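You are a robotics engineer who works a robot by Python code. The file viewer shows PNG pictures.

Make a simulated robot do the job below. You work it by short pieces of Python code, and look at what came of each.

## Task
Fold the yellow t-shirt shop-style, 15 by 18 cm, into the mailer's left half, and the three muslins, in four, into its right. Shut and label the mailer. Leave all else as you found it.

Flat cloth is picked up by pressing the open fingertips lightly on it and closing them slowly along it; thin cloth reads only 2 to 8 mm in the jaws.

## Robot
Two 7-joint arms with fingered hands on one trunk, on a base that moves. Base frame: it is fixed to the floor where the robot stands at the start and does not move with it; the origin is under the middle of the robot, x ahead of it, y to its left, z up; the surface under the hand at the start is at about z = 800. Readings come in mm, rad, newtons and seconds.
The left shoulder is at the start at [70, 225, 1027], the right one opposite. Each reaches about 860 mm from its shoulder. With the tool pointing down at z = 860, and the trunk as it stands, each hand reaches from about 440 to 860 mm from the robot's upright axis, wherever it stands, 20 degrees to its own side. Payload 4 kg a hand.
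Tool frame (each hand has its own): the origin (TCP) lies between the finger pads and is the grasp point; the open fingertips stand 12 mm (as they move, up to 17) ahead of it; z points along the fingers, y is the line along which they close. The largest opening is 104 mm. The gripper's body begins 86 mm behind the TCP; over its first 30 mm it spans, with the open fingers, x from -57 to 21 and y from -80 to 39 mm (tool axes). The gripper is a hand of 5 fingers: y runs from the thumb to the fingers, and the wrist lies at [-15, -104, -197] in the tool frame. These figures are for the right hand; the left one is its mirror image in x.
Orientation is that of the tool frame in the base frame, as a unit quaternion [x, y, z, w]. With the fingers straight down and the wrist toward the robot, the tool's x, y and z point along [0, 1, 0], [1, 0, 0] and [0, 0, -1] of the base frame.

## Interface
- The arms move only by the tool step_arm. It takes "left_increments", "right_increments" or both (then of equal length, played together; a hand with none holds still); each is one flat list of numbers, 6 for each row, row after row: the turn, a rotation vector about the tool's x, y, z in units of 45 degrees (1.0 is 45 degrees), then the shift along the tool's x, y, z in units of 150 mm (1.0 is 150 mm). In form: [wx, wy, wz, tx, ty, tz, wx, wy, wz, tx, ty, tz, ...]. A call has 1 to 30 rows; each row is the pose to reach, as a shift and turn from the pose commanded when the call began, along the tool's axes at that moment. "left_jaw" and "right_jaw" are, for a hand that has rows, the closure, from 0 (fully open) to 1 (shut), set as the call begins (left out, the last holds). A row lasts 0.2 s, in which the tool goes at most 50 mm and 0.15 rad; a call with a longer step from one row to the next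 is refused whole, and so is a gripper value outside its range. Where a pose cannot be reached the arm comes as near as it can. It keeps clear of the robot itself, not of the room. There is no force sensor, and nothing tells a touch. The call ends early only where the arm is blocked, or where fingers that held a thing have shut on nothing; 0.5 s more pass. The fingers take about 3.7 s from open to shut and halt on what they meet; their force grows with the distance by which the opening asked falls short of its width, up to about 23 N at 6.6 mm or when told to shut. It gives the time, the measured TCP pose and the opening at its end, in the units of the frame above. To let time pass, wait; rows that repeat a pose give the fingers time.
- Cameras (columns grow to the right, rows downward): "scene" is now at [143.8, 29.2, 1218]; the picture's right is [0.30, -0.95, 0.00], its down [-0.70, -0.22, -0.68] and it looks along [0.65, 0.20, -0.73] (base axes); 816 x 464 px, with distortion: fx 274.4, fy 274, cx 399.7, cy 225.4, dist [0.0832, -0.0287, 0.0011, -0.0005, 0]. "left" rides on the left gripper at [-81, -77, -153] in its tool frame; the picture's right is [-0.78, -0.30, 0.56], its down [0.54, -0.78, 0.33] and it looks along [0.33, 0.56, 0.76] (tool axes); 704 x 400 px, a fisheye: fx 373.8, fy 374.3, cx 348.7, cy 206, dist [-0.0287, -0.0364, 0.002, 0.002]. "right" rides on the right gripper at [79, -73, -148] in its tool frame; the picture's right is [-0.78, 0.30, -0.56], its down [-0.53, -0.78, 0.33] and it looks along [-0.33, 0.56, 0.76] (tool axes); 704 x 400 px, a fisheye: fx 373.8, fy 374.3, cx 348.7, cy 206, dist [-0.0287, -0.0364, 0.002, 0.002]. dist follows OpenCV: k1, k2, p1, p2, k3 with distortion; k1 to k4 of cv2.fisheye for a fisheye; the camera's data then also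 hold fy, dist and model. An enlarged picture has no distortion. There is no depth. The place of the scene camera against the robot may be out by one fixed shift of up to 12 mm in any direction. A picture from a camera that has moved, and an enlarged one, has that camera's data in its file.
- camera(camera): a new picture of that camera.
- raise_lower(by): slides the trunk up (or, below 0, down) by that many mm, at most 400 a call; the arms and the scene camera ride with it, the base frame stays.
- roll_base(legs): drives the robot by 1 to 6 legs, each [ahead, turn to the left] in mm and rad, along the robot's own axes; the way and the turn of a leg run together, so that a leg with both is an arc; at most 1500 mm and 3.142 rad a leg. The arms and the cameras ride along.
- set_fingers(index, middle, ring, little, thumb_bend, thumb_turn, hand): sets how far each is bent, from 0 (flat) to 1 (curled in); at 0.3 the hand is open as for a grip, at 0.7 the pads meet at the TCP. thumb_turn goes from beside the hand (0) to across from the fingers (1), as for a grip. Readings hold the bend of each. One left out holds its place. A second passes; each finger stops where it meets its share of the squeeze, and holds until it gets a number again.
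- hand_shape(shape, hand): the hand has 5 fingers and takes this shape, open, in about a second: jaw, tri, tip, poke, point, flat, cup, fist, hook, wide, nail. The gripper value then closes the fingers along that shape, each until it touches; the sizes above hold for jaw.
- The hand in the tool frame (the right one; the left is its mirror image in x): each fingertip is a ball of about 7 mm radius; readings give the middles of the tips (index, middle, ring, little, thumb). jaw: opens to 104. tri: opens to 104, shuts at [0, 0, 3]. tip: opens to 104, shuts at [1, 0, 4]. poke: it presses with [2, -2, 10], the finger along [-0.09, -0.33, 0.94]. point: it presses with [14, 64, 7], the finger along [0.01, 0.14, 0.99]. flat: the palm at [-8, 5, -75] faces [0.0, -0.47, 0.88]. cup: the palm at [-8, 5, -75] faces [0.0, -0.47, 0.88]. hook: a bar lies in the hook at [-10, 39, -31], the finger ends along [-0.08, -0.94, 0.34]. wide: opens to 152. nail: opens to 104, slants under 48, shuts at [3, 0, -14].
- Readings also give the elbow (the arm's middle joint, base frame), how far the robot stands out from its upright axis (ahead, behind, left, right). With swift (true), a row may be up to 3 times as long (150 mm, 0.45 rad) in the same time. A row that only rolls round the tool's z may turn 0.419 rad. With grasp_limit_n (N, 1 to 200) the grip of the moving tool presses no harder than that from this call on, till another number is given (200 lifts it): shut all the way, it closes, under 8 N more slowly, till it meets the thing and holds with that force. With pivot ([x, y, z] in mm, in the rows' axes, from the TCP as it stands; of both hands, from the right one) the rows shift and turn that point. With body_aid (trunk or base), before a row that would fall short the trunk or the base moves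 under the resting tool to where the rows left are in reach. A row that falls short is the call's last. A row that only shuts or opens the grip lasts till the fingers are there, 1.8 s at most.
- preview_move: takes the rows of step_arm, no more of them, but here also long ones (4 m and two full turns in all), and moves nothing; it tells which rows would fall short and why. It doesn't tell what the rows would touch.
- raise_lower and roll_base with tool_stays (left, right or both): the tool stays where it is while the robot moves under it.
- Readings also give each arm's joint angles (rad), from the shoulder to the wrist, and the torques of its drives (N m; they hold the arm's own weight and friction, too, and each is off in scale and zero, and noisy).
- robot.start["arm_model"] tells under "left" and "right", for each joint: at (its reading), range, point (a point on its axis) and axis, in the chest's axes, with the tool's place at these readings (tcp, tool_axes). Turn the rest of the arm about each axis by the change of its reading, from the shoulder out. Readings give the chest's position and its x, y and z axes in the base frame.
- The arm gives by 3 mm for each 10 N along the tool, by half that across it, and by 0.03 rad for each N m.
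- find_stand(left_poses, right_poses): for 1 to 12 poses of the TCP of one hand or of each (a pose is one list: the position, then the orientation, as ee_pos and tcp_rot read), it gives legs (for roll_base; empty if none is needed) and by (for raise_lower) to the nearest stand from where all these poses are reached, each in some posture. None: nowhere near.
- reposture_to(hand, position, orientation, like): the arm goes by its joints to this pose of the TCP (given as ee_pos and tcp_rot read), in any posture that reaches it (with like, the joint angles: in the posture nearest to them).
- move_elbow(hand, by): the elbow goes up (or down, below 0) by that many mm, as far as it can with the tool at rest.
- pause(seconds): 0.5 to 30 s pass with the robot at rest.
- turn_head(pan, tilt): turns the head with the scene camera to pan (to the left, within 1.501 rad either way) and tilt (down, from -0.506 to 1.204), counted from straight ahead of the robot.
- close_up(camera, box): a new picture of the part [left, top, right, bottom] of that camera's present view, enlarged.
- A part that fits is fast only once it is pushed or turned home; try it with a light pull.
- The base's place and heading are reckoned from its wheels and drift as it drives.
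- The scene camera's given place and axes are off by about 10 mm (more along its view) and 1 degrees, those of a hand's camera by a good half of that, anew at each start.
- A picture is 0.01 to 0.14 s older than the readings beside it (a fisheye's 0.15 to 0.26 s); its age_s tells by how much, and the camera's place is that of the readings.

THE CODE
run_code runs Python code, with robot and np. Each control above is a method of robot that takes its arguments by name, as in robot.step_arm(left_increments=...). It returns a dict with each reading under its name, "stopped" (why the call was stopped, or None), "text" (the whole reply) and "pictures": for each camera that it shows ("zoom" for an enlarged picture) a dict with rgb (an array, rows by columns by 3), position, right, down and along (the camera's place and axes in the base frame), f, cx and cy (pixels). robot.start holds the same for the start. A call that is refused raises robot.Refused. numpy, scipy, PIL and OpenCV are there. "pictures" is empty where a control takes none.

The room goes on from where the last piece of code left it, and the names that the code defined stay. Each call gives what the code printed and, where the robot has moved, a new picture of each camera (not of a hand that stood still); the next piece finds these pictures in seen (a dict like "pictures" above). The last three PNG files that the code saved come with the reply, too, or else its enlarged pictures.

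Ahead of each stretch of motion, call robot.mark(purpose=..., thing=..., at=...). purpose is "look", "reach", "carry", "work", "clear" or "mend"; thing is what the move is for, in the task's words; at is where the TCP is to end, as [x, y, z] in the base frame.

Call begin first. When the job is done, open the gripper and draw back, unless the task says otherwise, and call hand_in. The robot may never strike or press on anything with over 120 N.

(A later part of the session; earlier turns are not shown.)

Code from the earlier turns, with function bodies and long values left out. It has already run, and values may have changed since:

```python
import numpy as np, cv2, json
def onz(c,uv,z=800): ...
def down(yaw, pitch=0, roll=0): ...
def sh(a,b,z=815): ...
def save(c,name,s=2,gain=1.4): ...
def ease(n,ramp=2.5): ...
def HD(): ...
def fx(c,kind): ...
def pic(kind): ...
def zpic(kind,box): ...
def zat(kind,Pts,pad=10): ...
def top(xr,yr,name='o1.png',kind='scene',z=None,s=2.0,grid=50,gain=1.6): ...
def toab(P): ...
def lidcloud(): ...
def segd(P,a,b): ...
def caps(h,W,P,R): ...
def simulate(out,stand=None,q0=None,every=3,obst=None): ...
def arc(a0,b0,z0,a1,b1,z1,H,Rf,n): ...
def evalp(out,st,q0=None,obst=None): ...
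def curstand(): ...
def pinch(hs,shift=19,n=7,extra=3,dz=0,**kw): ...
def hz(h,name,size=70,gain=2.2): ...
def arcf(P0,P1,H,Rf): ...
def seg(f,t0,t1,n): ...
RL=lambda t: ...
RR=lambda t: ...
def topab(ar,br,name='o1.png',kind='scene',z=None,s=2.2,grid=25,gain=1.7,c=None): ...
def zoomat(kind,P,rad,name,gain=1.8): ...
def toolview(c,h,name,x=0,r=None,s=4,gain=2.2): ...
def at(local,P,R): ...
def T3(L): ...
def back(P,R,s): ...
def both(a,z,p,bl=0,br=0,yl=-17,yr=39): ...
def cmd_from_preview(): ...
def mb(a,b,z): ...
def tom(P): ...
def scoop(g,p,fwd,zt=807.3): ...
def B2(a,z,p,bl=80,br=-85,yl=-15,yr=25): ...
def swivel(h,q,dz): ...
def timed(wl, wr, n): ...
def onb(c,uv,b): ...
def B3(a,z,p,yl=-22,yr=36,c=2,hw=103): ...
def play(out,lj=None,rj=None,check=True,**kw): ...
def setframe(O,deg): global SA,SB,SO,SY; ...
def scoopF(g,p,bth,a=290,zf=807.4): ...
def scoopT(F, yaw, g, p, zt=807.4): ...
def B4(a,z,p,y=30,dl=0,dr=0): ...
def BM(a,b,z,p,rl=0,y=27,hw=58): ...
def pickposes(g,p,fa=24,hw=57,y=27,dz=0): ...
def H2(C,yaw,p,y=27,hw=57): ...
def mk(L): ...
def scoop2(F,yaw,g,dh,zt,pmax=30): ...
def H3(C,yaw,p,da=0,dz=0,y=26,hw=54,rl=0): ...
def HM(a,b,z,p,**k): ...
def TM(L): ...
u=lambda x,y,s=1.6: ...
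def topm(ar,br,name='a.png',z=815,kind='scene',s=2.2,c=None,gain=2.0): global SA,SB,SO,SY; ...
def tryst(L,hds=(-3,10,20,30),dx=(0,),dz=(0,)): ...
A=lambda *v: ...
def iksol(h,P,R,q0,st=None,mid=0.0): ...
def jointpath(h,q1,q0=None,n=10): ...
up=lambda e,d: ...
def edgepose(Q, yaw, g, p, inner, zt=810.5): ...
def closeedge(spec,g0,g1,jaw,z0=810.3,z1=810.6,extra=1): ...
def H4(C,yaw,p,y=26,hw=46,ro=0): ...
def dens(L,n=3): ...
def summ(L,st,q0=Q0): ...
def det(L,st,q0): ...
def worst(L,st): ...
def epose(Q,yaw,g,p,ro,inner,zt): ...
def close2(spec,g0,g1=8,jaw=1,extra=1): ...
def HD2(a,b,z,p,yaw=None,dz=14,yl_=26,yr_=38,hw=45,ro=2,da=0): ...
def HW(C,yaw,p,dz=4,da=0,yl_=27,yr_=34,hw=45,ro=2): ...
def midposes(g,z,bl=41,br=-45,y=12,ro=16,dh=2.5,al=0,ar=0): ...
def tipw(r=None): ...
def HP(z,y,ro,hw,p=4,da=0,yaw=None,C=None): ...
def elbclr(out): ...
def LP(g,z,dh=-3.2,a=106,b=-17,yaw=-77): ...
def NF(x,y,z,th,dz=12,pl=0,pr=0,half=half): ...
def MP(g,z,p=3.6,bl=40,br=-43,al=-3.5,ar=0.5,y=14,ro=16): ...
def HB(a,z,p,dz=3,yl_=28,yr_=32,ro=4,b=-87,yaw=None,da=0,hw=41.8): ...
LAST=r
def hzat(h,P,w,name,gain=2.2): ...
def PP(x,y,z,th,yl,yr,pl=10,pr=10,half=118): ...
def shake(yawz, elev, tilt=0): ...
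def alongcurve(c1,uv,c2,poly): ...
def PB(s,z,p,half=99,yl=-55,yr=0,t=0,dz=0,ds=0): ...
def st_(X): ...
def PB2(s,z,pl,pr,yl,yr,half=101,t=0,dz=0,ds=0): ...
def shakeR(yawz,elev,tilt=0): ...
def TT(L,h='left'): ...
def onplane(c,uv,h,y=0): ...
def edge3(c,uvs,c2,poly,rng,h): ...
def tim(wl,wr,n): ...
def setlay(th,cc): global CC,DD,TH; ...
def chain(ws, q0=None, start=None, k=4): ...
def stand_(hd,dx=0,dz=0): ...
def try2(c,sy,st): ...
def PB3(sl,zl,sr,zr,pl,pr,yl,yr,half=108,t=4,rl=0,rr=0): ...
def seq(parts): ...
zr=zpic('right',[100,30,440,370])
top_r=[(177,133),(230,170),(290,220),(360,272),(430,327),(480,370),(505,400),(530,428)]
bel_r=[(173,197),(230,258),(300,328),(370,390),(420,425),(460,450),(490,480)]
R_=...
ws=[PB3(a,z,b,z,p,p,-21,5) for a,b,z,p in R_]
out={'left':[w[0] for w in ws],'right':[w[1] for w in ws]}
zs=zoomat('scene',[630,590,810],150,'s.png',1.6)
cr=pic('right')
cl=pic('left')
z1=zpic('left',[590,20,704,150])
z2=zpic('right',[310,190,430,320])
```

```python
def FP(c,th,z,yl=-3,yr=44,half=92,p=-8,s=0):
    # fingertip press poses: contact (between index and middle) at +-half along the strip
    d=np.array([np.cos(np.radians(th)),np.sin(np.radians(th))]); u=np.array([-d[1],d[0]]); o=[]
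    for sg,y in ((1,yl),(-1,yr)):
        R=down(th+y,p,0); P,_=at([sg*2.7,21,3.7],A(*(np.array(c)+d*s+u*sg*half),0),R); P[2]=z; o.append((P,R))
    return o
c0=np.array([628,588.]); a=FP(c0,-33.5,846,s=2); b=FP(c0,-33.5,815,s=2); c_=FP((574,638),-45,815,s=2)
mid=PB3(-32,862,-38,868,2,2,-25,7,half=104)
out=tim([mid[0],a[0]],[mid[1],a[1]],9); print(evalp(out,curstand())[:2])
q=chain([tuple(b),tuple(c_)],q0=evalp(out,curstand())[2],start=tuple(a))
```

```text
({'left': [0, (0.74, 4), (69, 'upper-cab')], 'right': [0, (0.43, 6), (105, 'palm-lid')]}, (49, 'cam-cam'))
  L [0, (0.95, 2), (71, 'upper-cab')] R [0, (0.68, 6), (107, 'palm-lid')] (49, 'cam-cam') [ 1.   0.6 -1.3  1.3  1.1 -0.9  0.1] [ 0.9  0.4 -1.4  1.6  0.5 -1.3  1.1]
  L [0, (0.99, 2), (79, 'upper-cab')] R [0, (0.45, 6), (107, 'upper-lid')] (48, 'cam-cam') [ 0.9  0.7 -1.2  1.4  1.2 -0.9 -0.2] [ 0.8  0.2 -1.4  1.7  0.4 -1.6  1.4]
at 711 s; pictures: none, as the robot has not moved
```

```python
b=FP(c0,-33.5,815.5,s=2)
out=tim([mid[0],a[0],b[0]],[mid[1],a[1],b[1]],11)
robot.mark(purpose='reach',thing='blue muslin: fingertips on the strip to slide it',at=[float(v) for v in b[0][0].round()])
r=play(out)
print([v for k,v in LAST.items() if 'tip' in k])
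cr=pic('right'); save(cr,'r.png',2,1.8); cl=pic('left'); save(cl,'l.png',2,1.8)
```

```text
t=713.8 stopped=None base=[41.6, 528.2, -0.004] chest z=1236.8
 left: [663.  673.2 816.4] err [ 0.5 -0.3  0.9] rot err 0.3 w=27.6 q=[ 0.99  0.55 -1.25  1.26  1.09 -0.92  0.04] elbow=[362.0, 908.0, 1081.0]
 right: [558.7 509.2 816. ] err [0.2 0.1 0.5] rot err 0.2 w=28.3 q=[ 0.9   0.38 -1.36  1.64  0.51 -1.29  1.09] elbow=[360.0, 198.0, 1045.0]
  >> left joints allow a turn about the tool's z of: [1.047, -2.269] | right joints allow a turn about the tool's z of: [2.094, -2.443]
[[[-5.2, 21.2, 3.8], [10.5, 21.6, 4.1], [27.8, 22.4, 0.3], [42.1, 24.9, -11.6], [0.5, -21.6, 2.2]], [[6.1, 20.5, 3.8], [-10.8, 21.7, 4.1], [-27.3, 22.2, 0.9], [-42.3, 23.3, -11.6], [0.1, -22.0, 3.0]]]
at 714 s; pictures: scene, right, left, r.png, l.png
```

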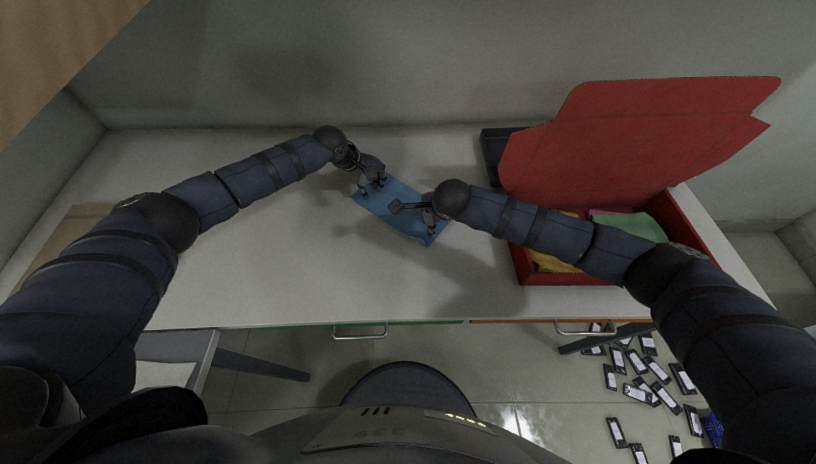

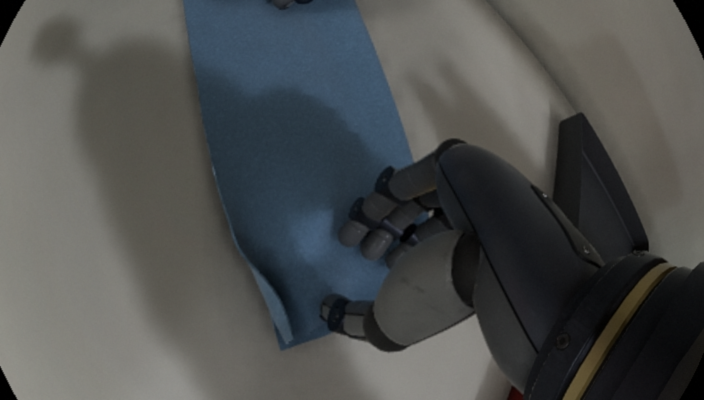

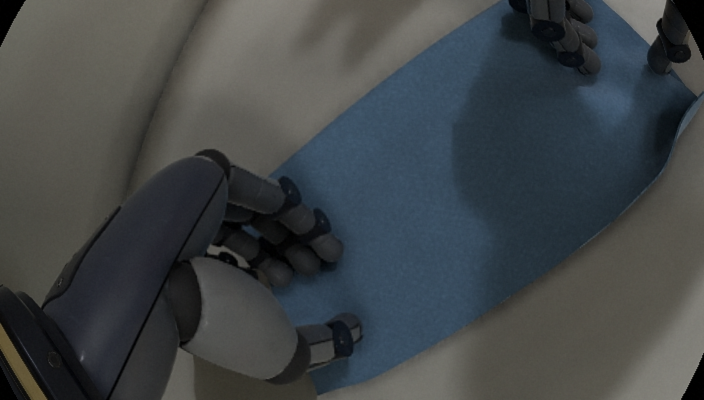

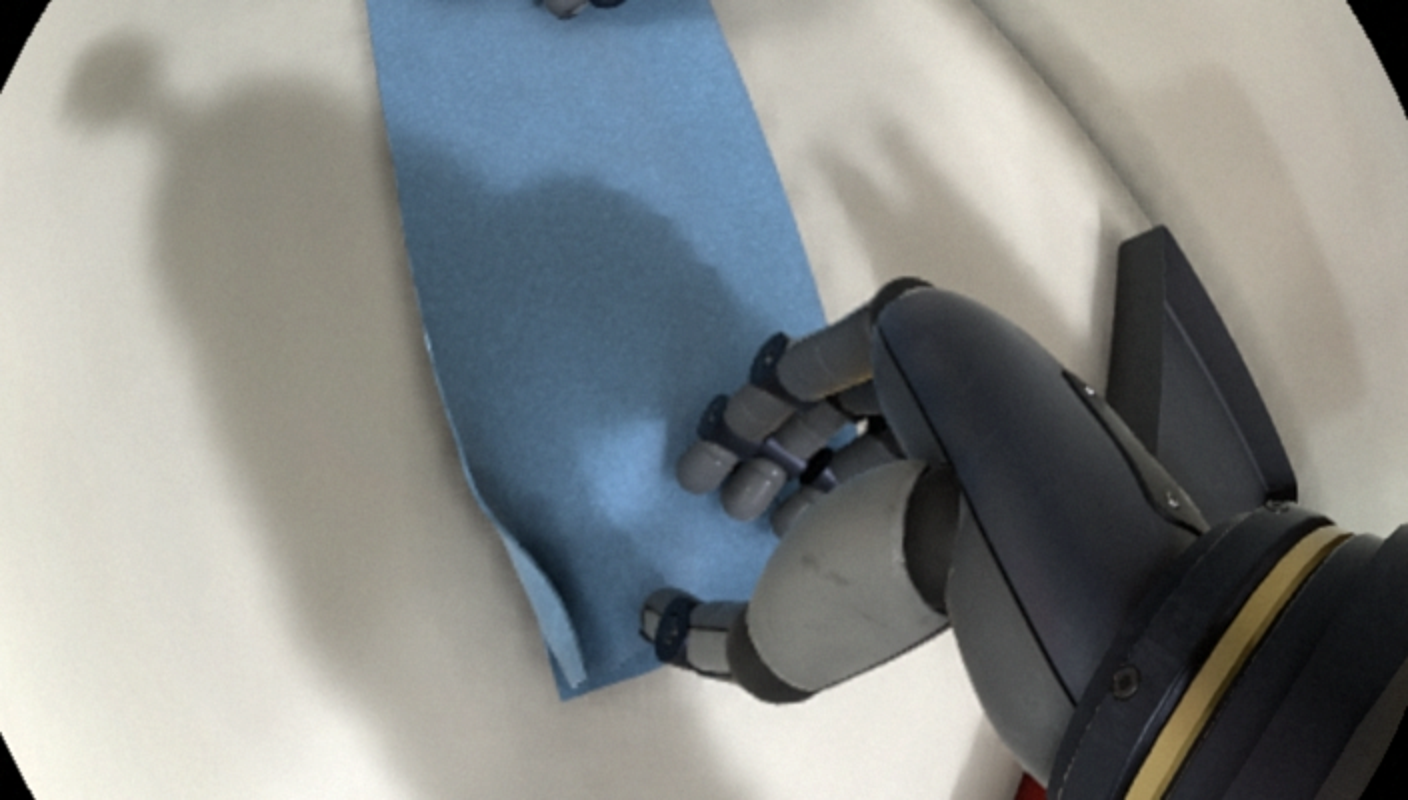

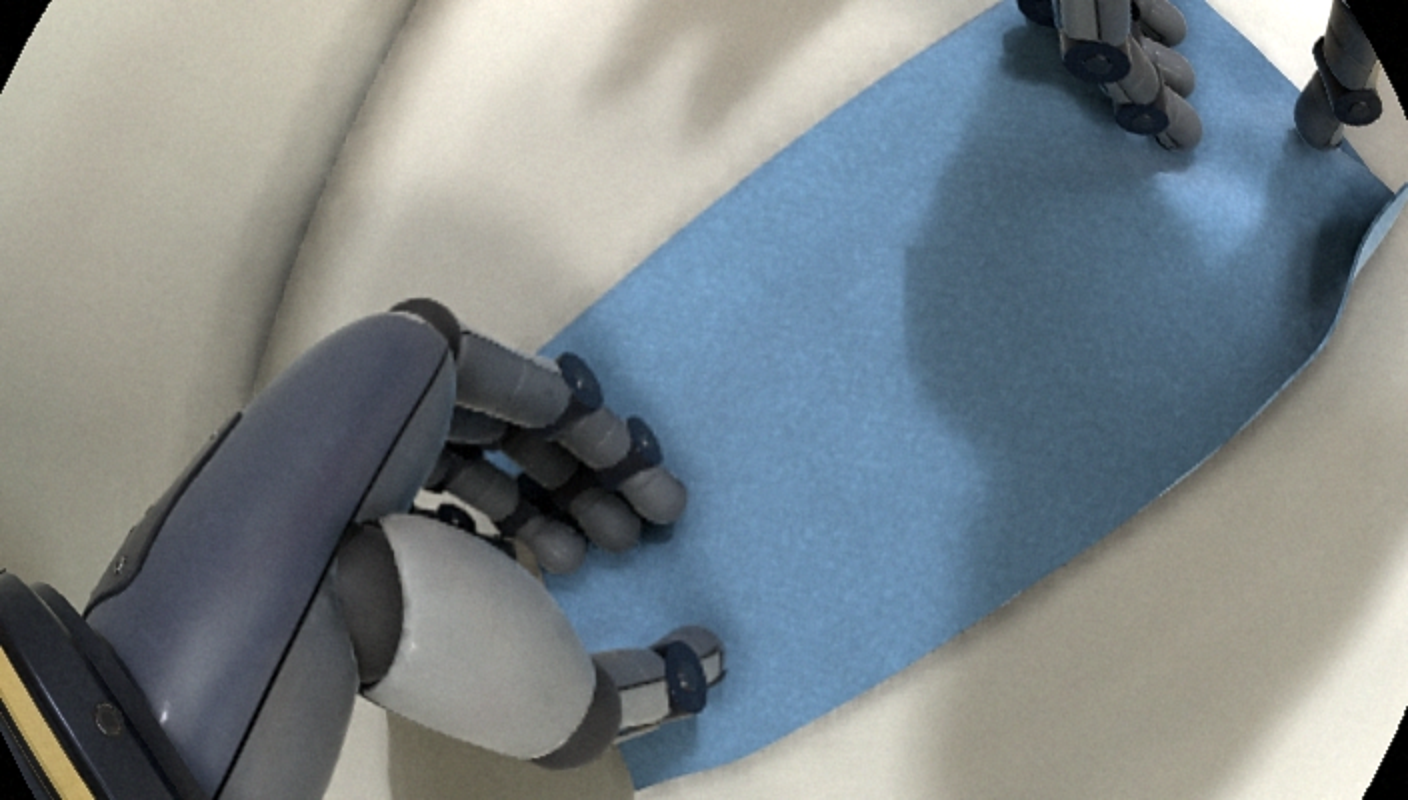

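```python
def FPt(f,z=814.4): return FP(c0+(np.array([574,638.])-c0)*f,-33.5-11.5*f,z,s=2)
ws=[FPt(f) for f in (0.01,0.07,0.17,0.26)]
robot.mark(purpose='work',thing='blue muslin: slide the folded strip away from the lid',at=[float(v) for v in FPt(1)[0][0].round()])
r=play({'left':[w[0] for w in ws],'right':[w[1] for w in ws]})
cr=pic('right'); save(cr,'r.png',2,1.8); cl=pic('left'); save(cl,'l.png',2,1.8)
```

```text
t=715.0 stopped=None base=[41.6, 528.2, -0.004] chest z=1236.7
 left: [653.6 684.  815.9] err [ 0.7 -0.6  1.5] rot err 0.5 w=28.7 q=[ 0.97  0.59 -1.24  1.3   1.12 -0.9  -0.03] elbow=[354.0, 921.0, 1082.0]
 right: [540.8 525.8 815.6] err [ 0.4 -0.1  1.2] rot err 0.3 w=28.3 q=[ 0.87  0.34 -1.37  1.68  0.45 -1.36  1.18] elbow=[357.0, 210.0, 1036.0]
  >> left joints allow a turn about the tool's z of: [1.047, -2.443] | right joints allow a turn about the tool's z of: [2.094, -2.618]
at 715 s; pictures: scene, right, left, r.png, l.png
```

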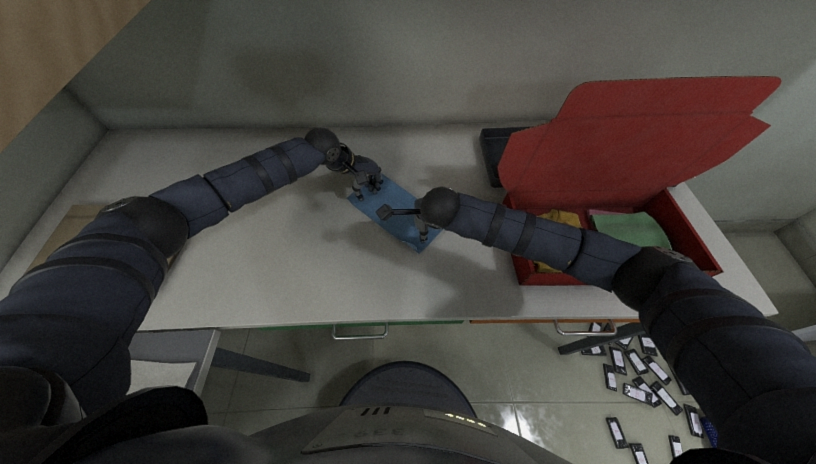

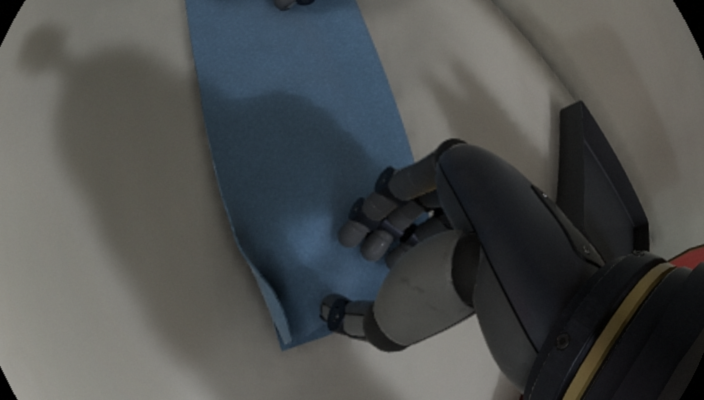

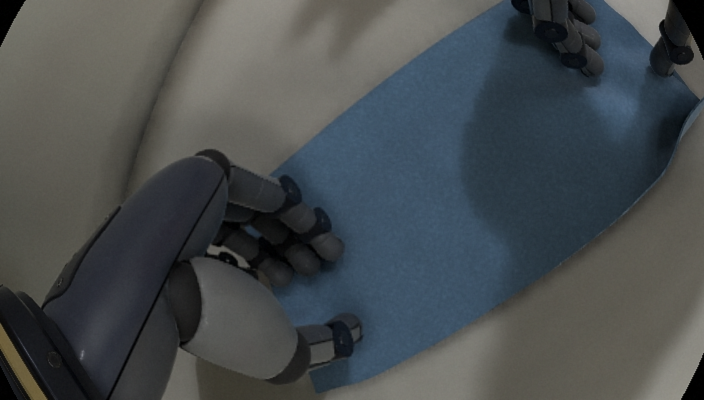

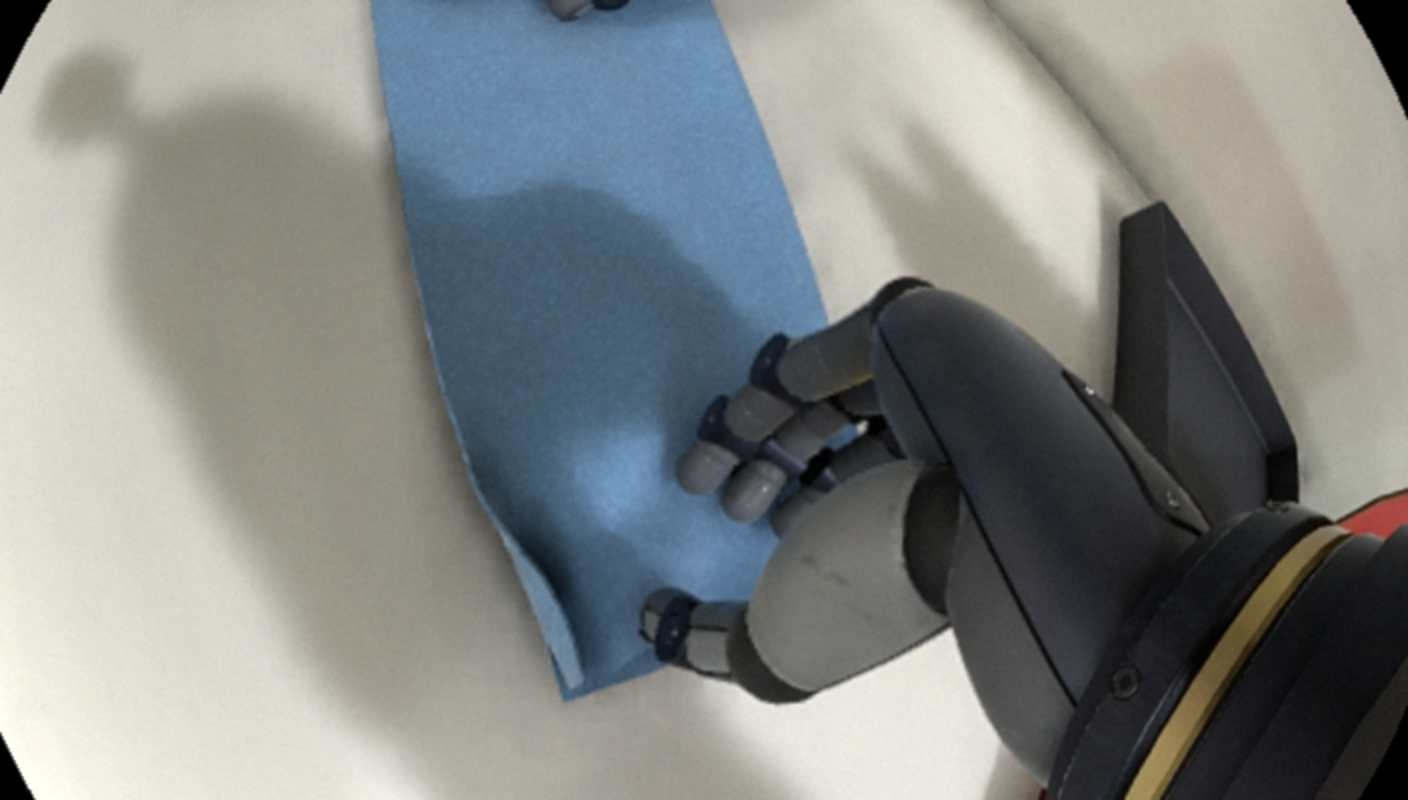

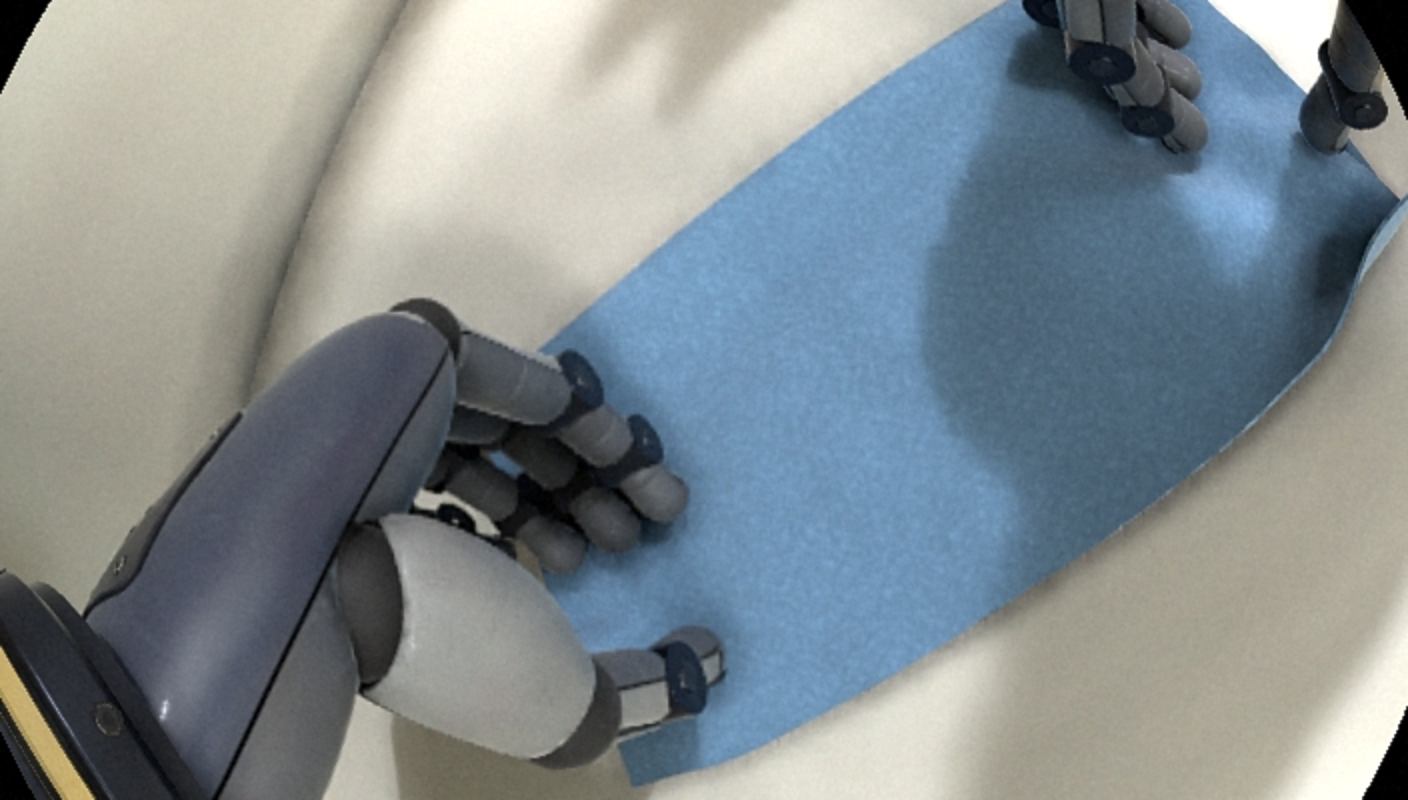

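```python
ws=[FPt(0.26+0.74*f) for f in ease(7)]
o1={'left':[w[0] for w in ws],'right':[w[1] for w in ws]}
r=play(o1)
setframe((574,638),45)
up1=FPt(1,850); hov=MP(30.5,885,bl=52,br=-55)
wl=[up1[0],(0.5*(up1[0][0]+hov[0][0])+A(0,15,20),down(-8,-2,-12)),hov[0]]; wr=[up1[1],(0.5*(up1[1][0]+hov[1][0])+A(0,-10,20),down(32,-2,12)),hov[1]]
out=tim(wl,wr,14); print(len(out['left']),evalp(out,curstand())[:2]); q=simulate(out)
zs=zoomat('scene',[574,638,810],150,'s.png',1.6)
```

```text
t=717.0 stopped=None base=[41.6, 528.2, -0.004] chest z=1236.2
 left: [625.6 714.3 815.8] err [ 0.7 -0.6  1.4] rot err 0.2 w=29.7 q=[ 0.96  0.71 -1.26  1.39  1.25 -0.89 -0.23] elbow=[335.0, 952.0, 1090.0]
 right: [491.1 575.2 815.9] err [1.  0.6 1.5] rot err 0.6 w=28.3 q=[ 0.82  0.2  -1.41  1.72  0.33 -1.57  1.42] elbow=[352.0, 256.0, 1014.0]
  >> left joints allow a turn about the tool's z of: [1.222, -2.967] | right joints allow a turn about the tool's z of: [1.92, -3.316]
14 ({'left': [0, (0.37, 4), (74, 'upper-cab')], 'right': [0, (0.36, 6), (35, 'fore-lid')]}, (27, 'cam-cam'))
 2 | l e0 m0.99(q4) elb[ 328.  969. 1106.] clr 74 upper-cab | r e0 m0.43(q6) elb[ 368.  241. 1037.] clr 118 upper-lid | arms 56 cam-cam
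 5 | l e0 m0.75(q4) elb[ 296.  996. 1106.] clr 88 upper-cab | r e0 m0.72(q4) elb[ 375.  203. 1063.] clr 141 upper-lid | arms 46 cam-cam
 8 | l e0 m0.53(q4) elb[ 272. 1003. 1088.] clr 110 upper-cab | r e0 m0.79(q2) elb[ 381.  194. 1080.] clr 96 wrist-lid | arms 39 cam-cam
11 | l e0 m0.39(q4) elb[ 273.  971. 1045.] clr 129 upper-cab | r e0 m0.70(q2) elb[ 396.  224. 1088.] clr 45 fore-lid | arms 27 cam-cam
13 | l e0 m0.37(q4) elb[ 276.  956. 1031.] clr 134 upper-cab | r e0 m0.65(q2) elb[ 399.  240. 1086.] clr 35 fore-lid | arms 31 cam-cam
at 717 s; pictures: scene, right, left, s.png
```

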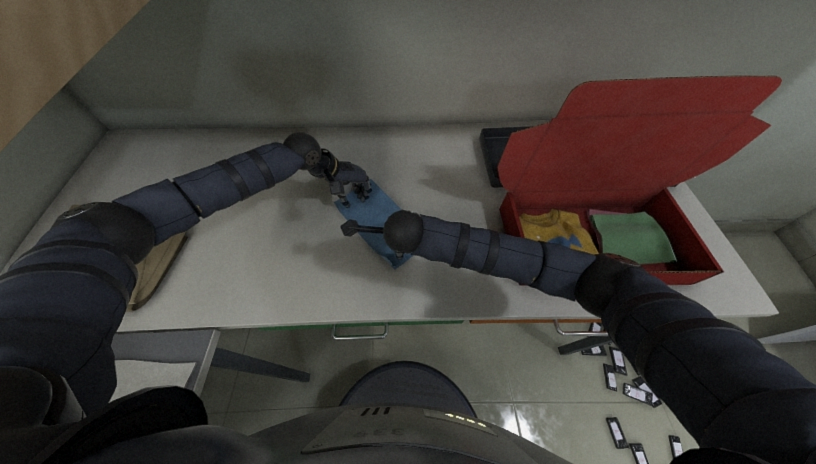

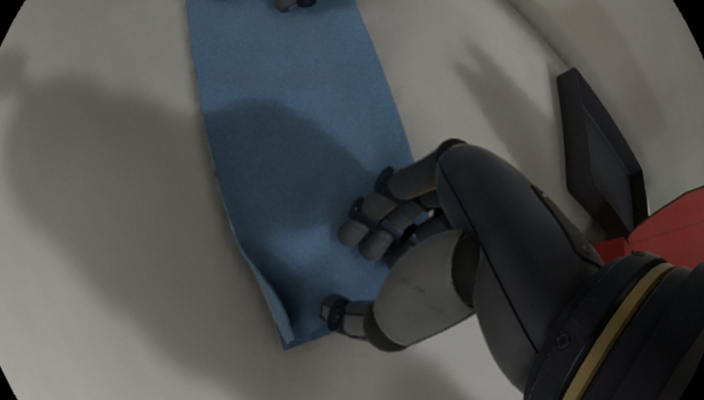

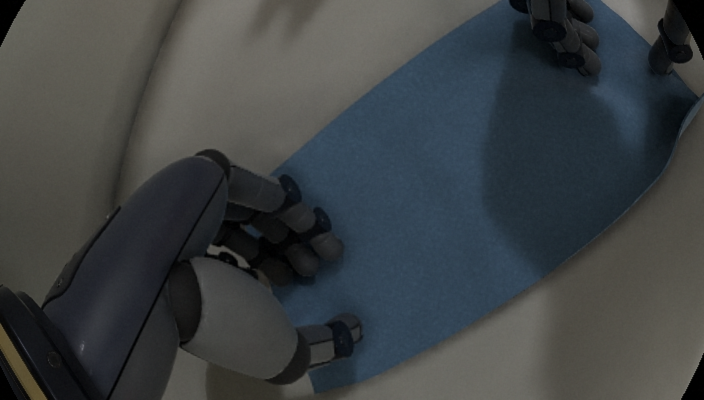

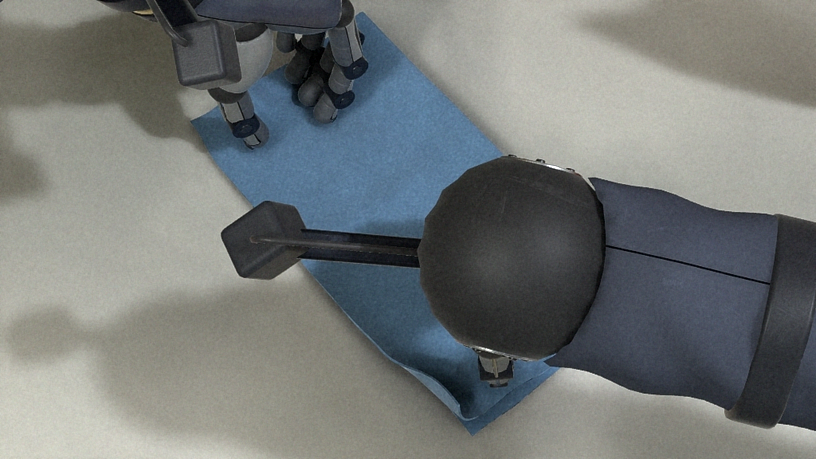

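```python
for nm,c,uv,z in [('farL',zs,(190,122),805),('farR',zs,(362,12),810),('nearL',zs,(472,435),803),('edgeL1',zs,(255,207),805),('edgeL2',zs,(340,303),805),('edgeR1',zs,(440,88),808),('edgeR2',zs,(503,157),808),('near',zs,(560,368),803),('nearTop',zs,(545,366),807)]:
    P=onz(c,uv,z); print(nm,np.round(P,1),np.round(toab(np.ravel(P)),1))
cl=pic('left'); cr=pic('right')
for nm,c,uv,z in [('farL',cl,(316,394),805),('eL',cl,(520,294),805),('eR',cl,(400,66),808),('nearL',cr,(284,350),803),('eL',cr,(200,100),805),('eR',cr,(390,85),808)]:
    P=onz(c,uv,z); print(nm,np.round(P,1),np.round(toab(np.ravel(P)),1))
```

```text
farL [[625.4 775.7 805. ]] [133.7  61. ]
farR [[716.3 683.7 810. ]] [132.9 -68.3]
nearL [[438.9 585.9 803. ]] [-132.4   58.7]
edgeL1 [[568.  724.8 805. ]] [57.1 65.6]
edgeL2 [[509.4 665.9 805. ]] [-25.9  65.4]
edgeR1 [[660.9 627.7 808. ]] [ 54.1 -68.7]
edgeR2 [[612.6 584.9 808. ]] [-10.2 -64.8]
near [[481. 543. 803.]] [-133.    -1.4]
nearTop [[479.5 551.  807. ]] [-128.3    5.2]
farL [[625.3 776.2 805. ]] [134.   61.5]
eL [[536.9 696.5 805. ]] [15.1 67.6]
eR [[620.3 587.1 808. ]] [ -3.2 -68.7]
nearL [[439.1 586.7 803. ]] [-131.6   59.1]
eL [[533.9 691.7 805. ]] [ 9.6 66.4]
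eR [[630.2 595.1 808. ]] [  9.4 -70. ]
at 717 s; pictures: none, as the robot has not moved
```

```python
O_=sh(1,-2.5); setframe(O_[:2],45)
up1=FPt(1,848); hov=MP(30.5,858,bl=46,br=-48); low=MP(30.5,822); fin=MP(30.5,813)
wl=[up1[0],(0.5*(up1[0][0]+hov[0][0])+A(0,15,18),down(-8,-2,-12)),hov[0],low[0],fin[0]]; wr=[up1[1],(0.5*(up1[1][0]+hov[1][0])+A(0,-10,18),down(32,-2,12)),hov[1],low[1],fin[1]]
out=tim(wl,wr,19); print(len(out['left']),evalp(out,curstand())[:2]); print([round(p[0][2]) for p in out['left']])
robot.mark(purpose='reach',thing='blue muslin: mid-line of the strip, both hands',at=[float(v) for v in fin[0][0].round()])
r=play(out,lj=0.555,rj=0.555)
print([v for k,v in LAST.items() if 'tip' in k])
cr=pic('right'); save(cr,'r.png',2,1.8); cl=pic('left'); save(cl,'l.png',2,1.8)
```

```text
19 ({'left': [0, (0.44, 4), (75, 'upper-cab')], 'right': [0, (0.37, 6), (40, 'fore-lid')]}, (7, 'cam-cam'))
[822, 843, 853, 858, 863, 866, 869, 870, 871, 871, 871, 870, 868, 866, 863, 859, 841, 819, 813]
t=721.4 stopped=None base=[41.6, 528.2, -0.004] chest z=1237.3
 left: [545.4 663.8 815.4] err [0.4 0.3 2.4] rot err 0.3 w=46.5 q=[ 0.52  0.64 -1.12  1.94  0.   -1.41  1.78] elbow=[260.0, 935.0, 1002.0]
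 right: [608.3 606.9 815.1] err [0.3 0.7 2.1] rot err 0.1 w=46.5 q=[ 0.95  0.17 -1.23  1.02  1.47 -0.82 -0.39] elbow=[383.0, 266.0, 1051.0]
  >> left joints allow a turn about the tool's z of: [6.283, -1.047] | right joints allow a turn about the tool's z of: [2.094, -0.524]
[[[-6.2, 29.8, 4.8], [10.9, 30.1, 4.4], [28.3, 30.9, -0.2], [41.9, 32.7, -11.6], [0.4, -31.9, 3.0]], [[5.9, 31.0, 3.8], [-10.5, 29.6, 2.9], [-27.5, 31.0, -0.2], [-41.5, 32.1, -11.5], [0.3, -31.5, 2.9]]]
at 721 s; pictures: scene, right, left, r.png, l.png
```

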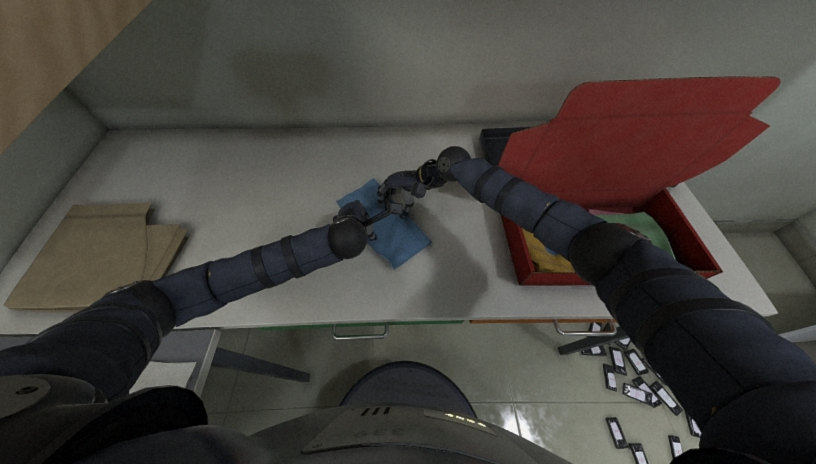

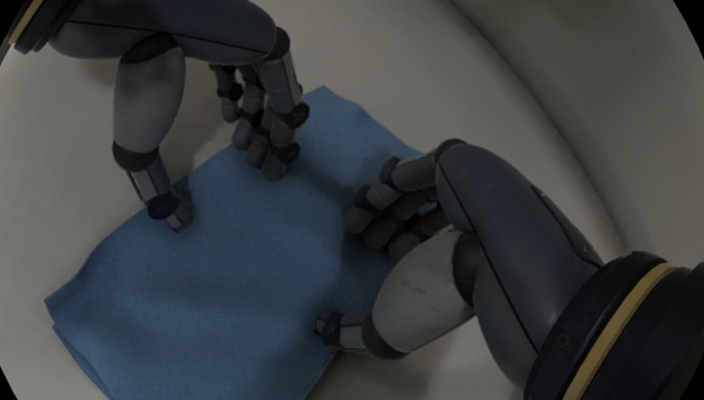

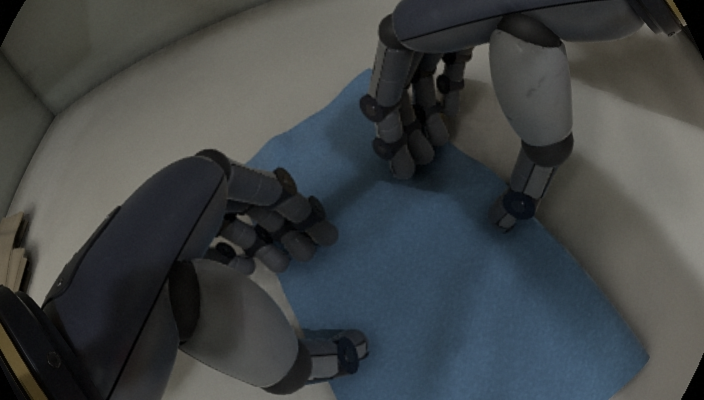

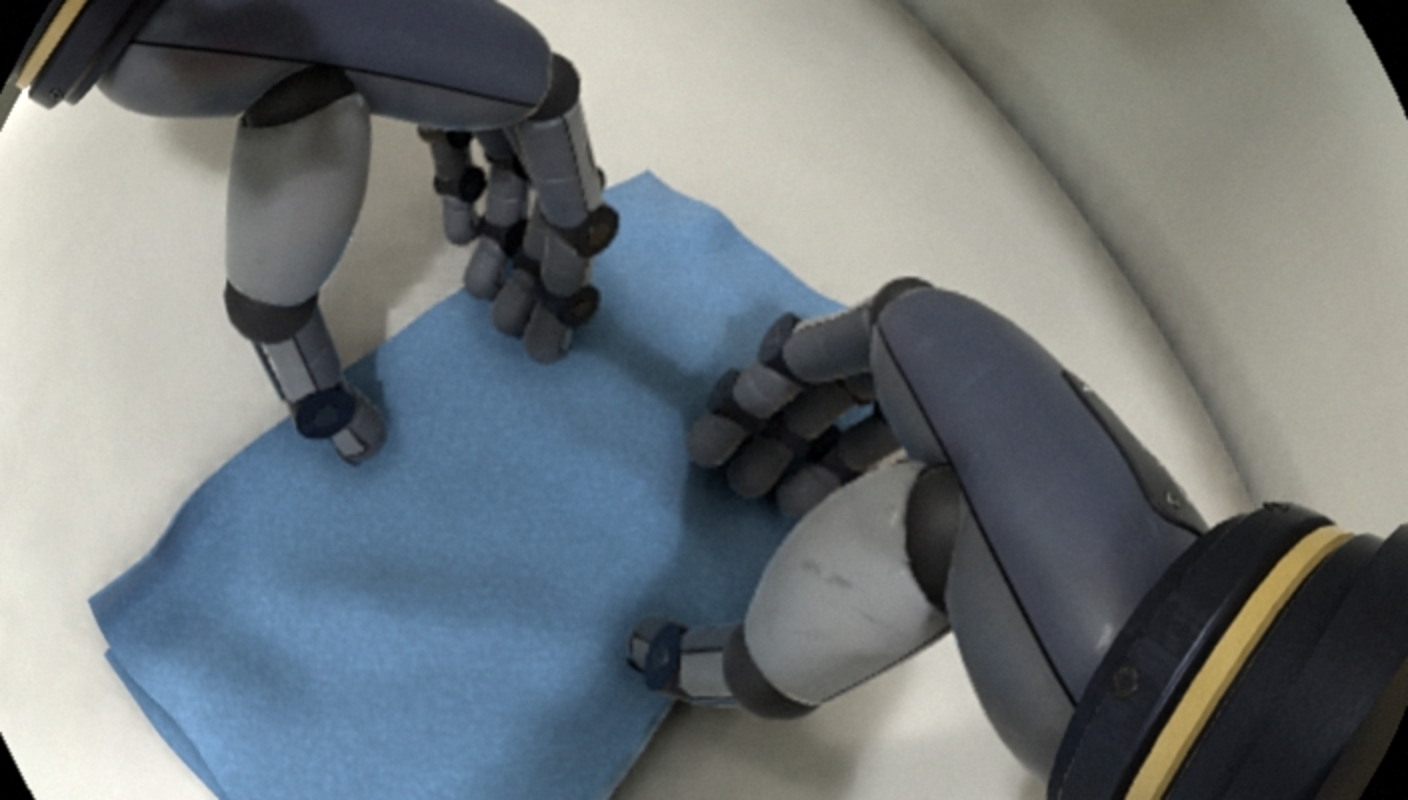

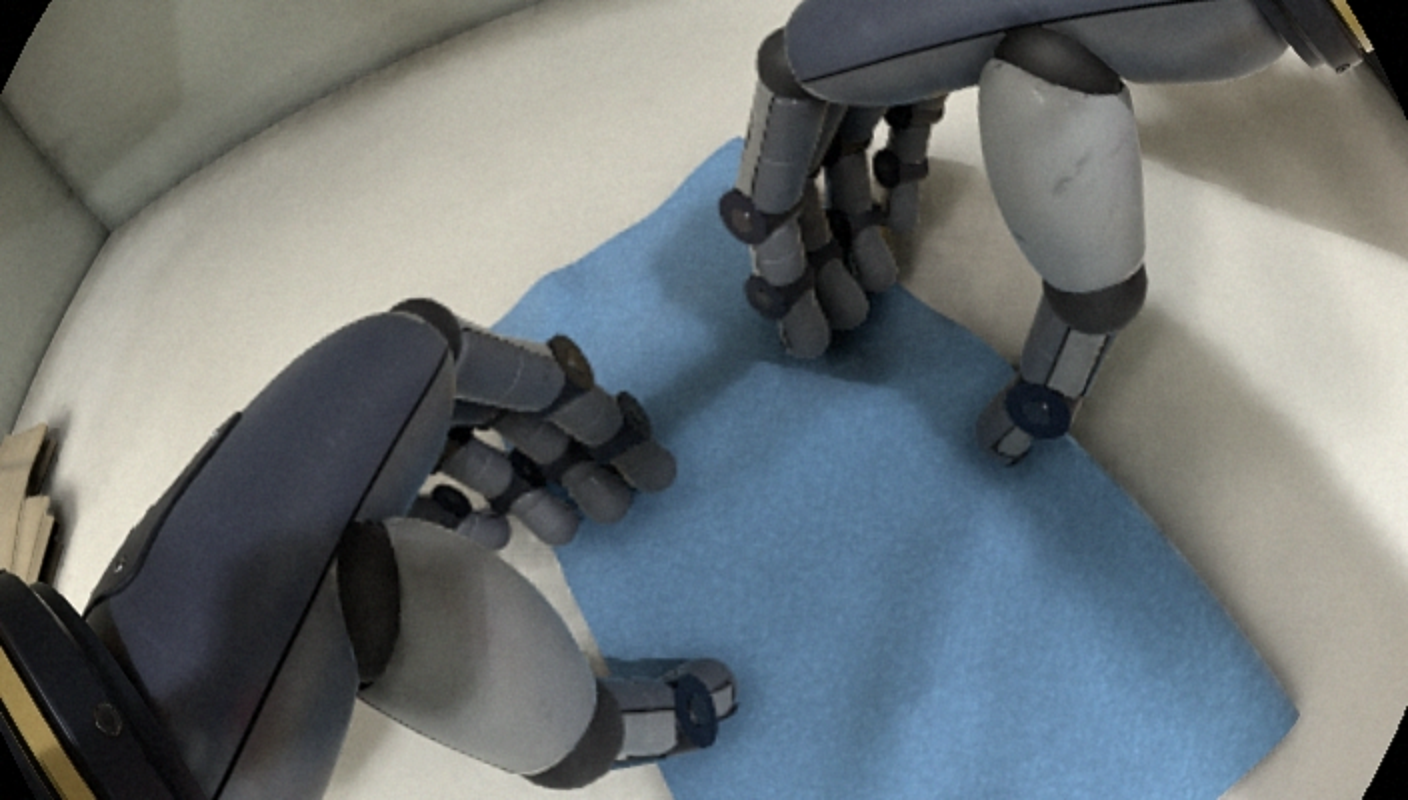

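```python
robot.mark(purpose='work',thing='blue muslin: pinch the mid-line',at=[float(v) for v in fin[0][0].round()])
r=play({'left':[fin[0]]*9,'right':[fin[1]]*9},lj=1.0,rj=1.0,check=False)
print([v for k,v in LAST.items() if 'tip' in k])
cr=pic('right'); save(cr,'r.png',2,1.8); cl=pic('left'); save(cl,'l.png',2,1.8)
```

```text
t=725.5 stopped=None base=[41.6, 528.2, -0.004] chest z=1237.1
 left: [546.5 662.6 815.8] err [ 1.5 -0.9  2.8] rot err 0.5 w=0.0 q=[ 0.52  0.64 -1.12  1.94 -0.01 -1.41  1.78] elbow=[260.0, 934.0, 1001.0]
 right: [607.7 608.4 816.8] err [-0.3  2.2  3.8] rot err 0.4 w=0.0 q=[ 0.95  0.17 -1.23  1.03  1.47 -0.82 -0.39] elbow=[383.0, 266.0, 1051.0]
  >> left joints allow a turn about the tool's z of: [6.283, -1.047] | right joints allow a turn about the tool's z of: [2.094, -0.524]
[[[-6.6, 4.8, 4.9], [12.2, 3.6, 2.1], [26.0, -0.3, -0.3], [42.9, 1.2, -11.7], [-0.7, -9.2, 2.8]], [[6.0, 5.9, 5.1], [-11.1, 7.8, 4.4], [-26.9, -0.3, 0.9], [-42.0, 0.4, -12.2], [1.1, -7.4, 3.2]]]
at 726 s; pictures: scene, right, left, r.png, l.png
```

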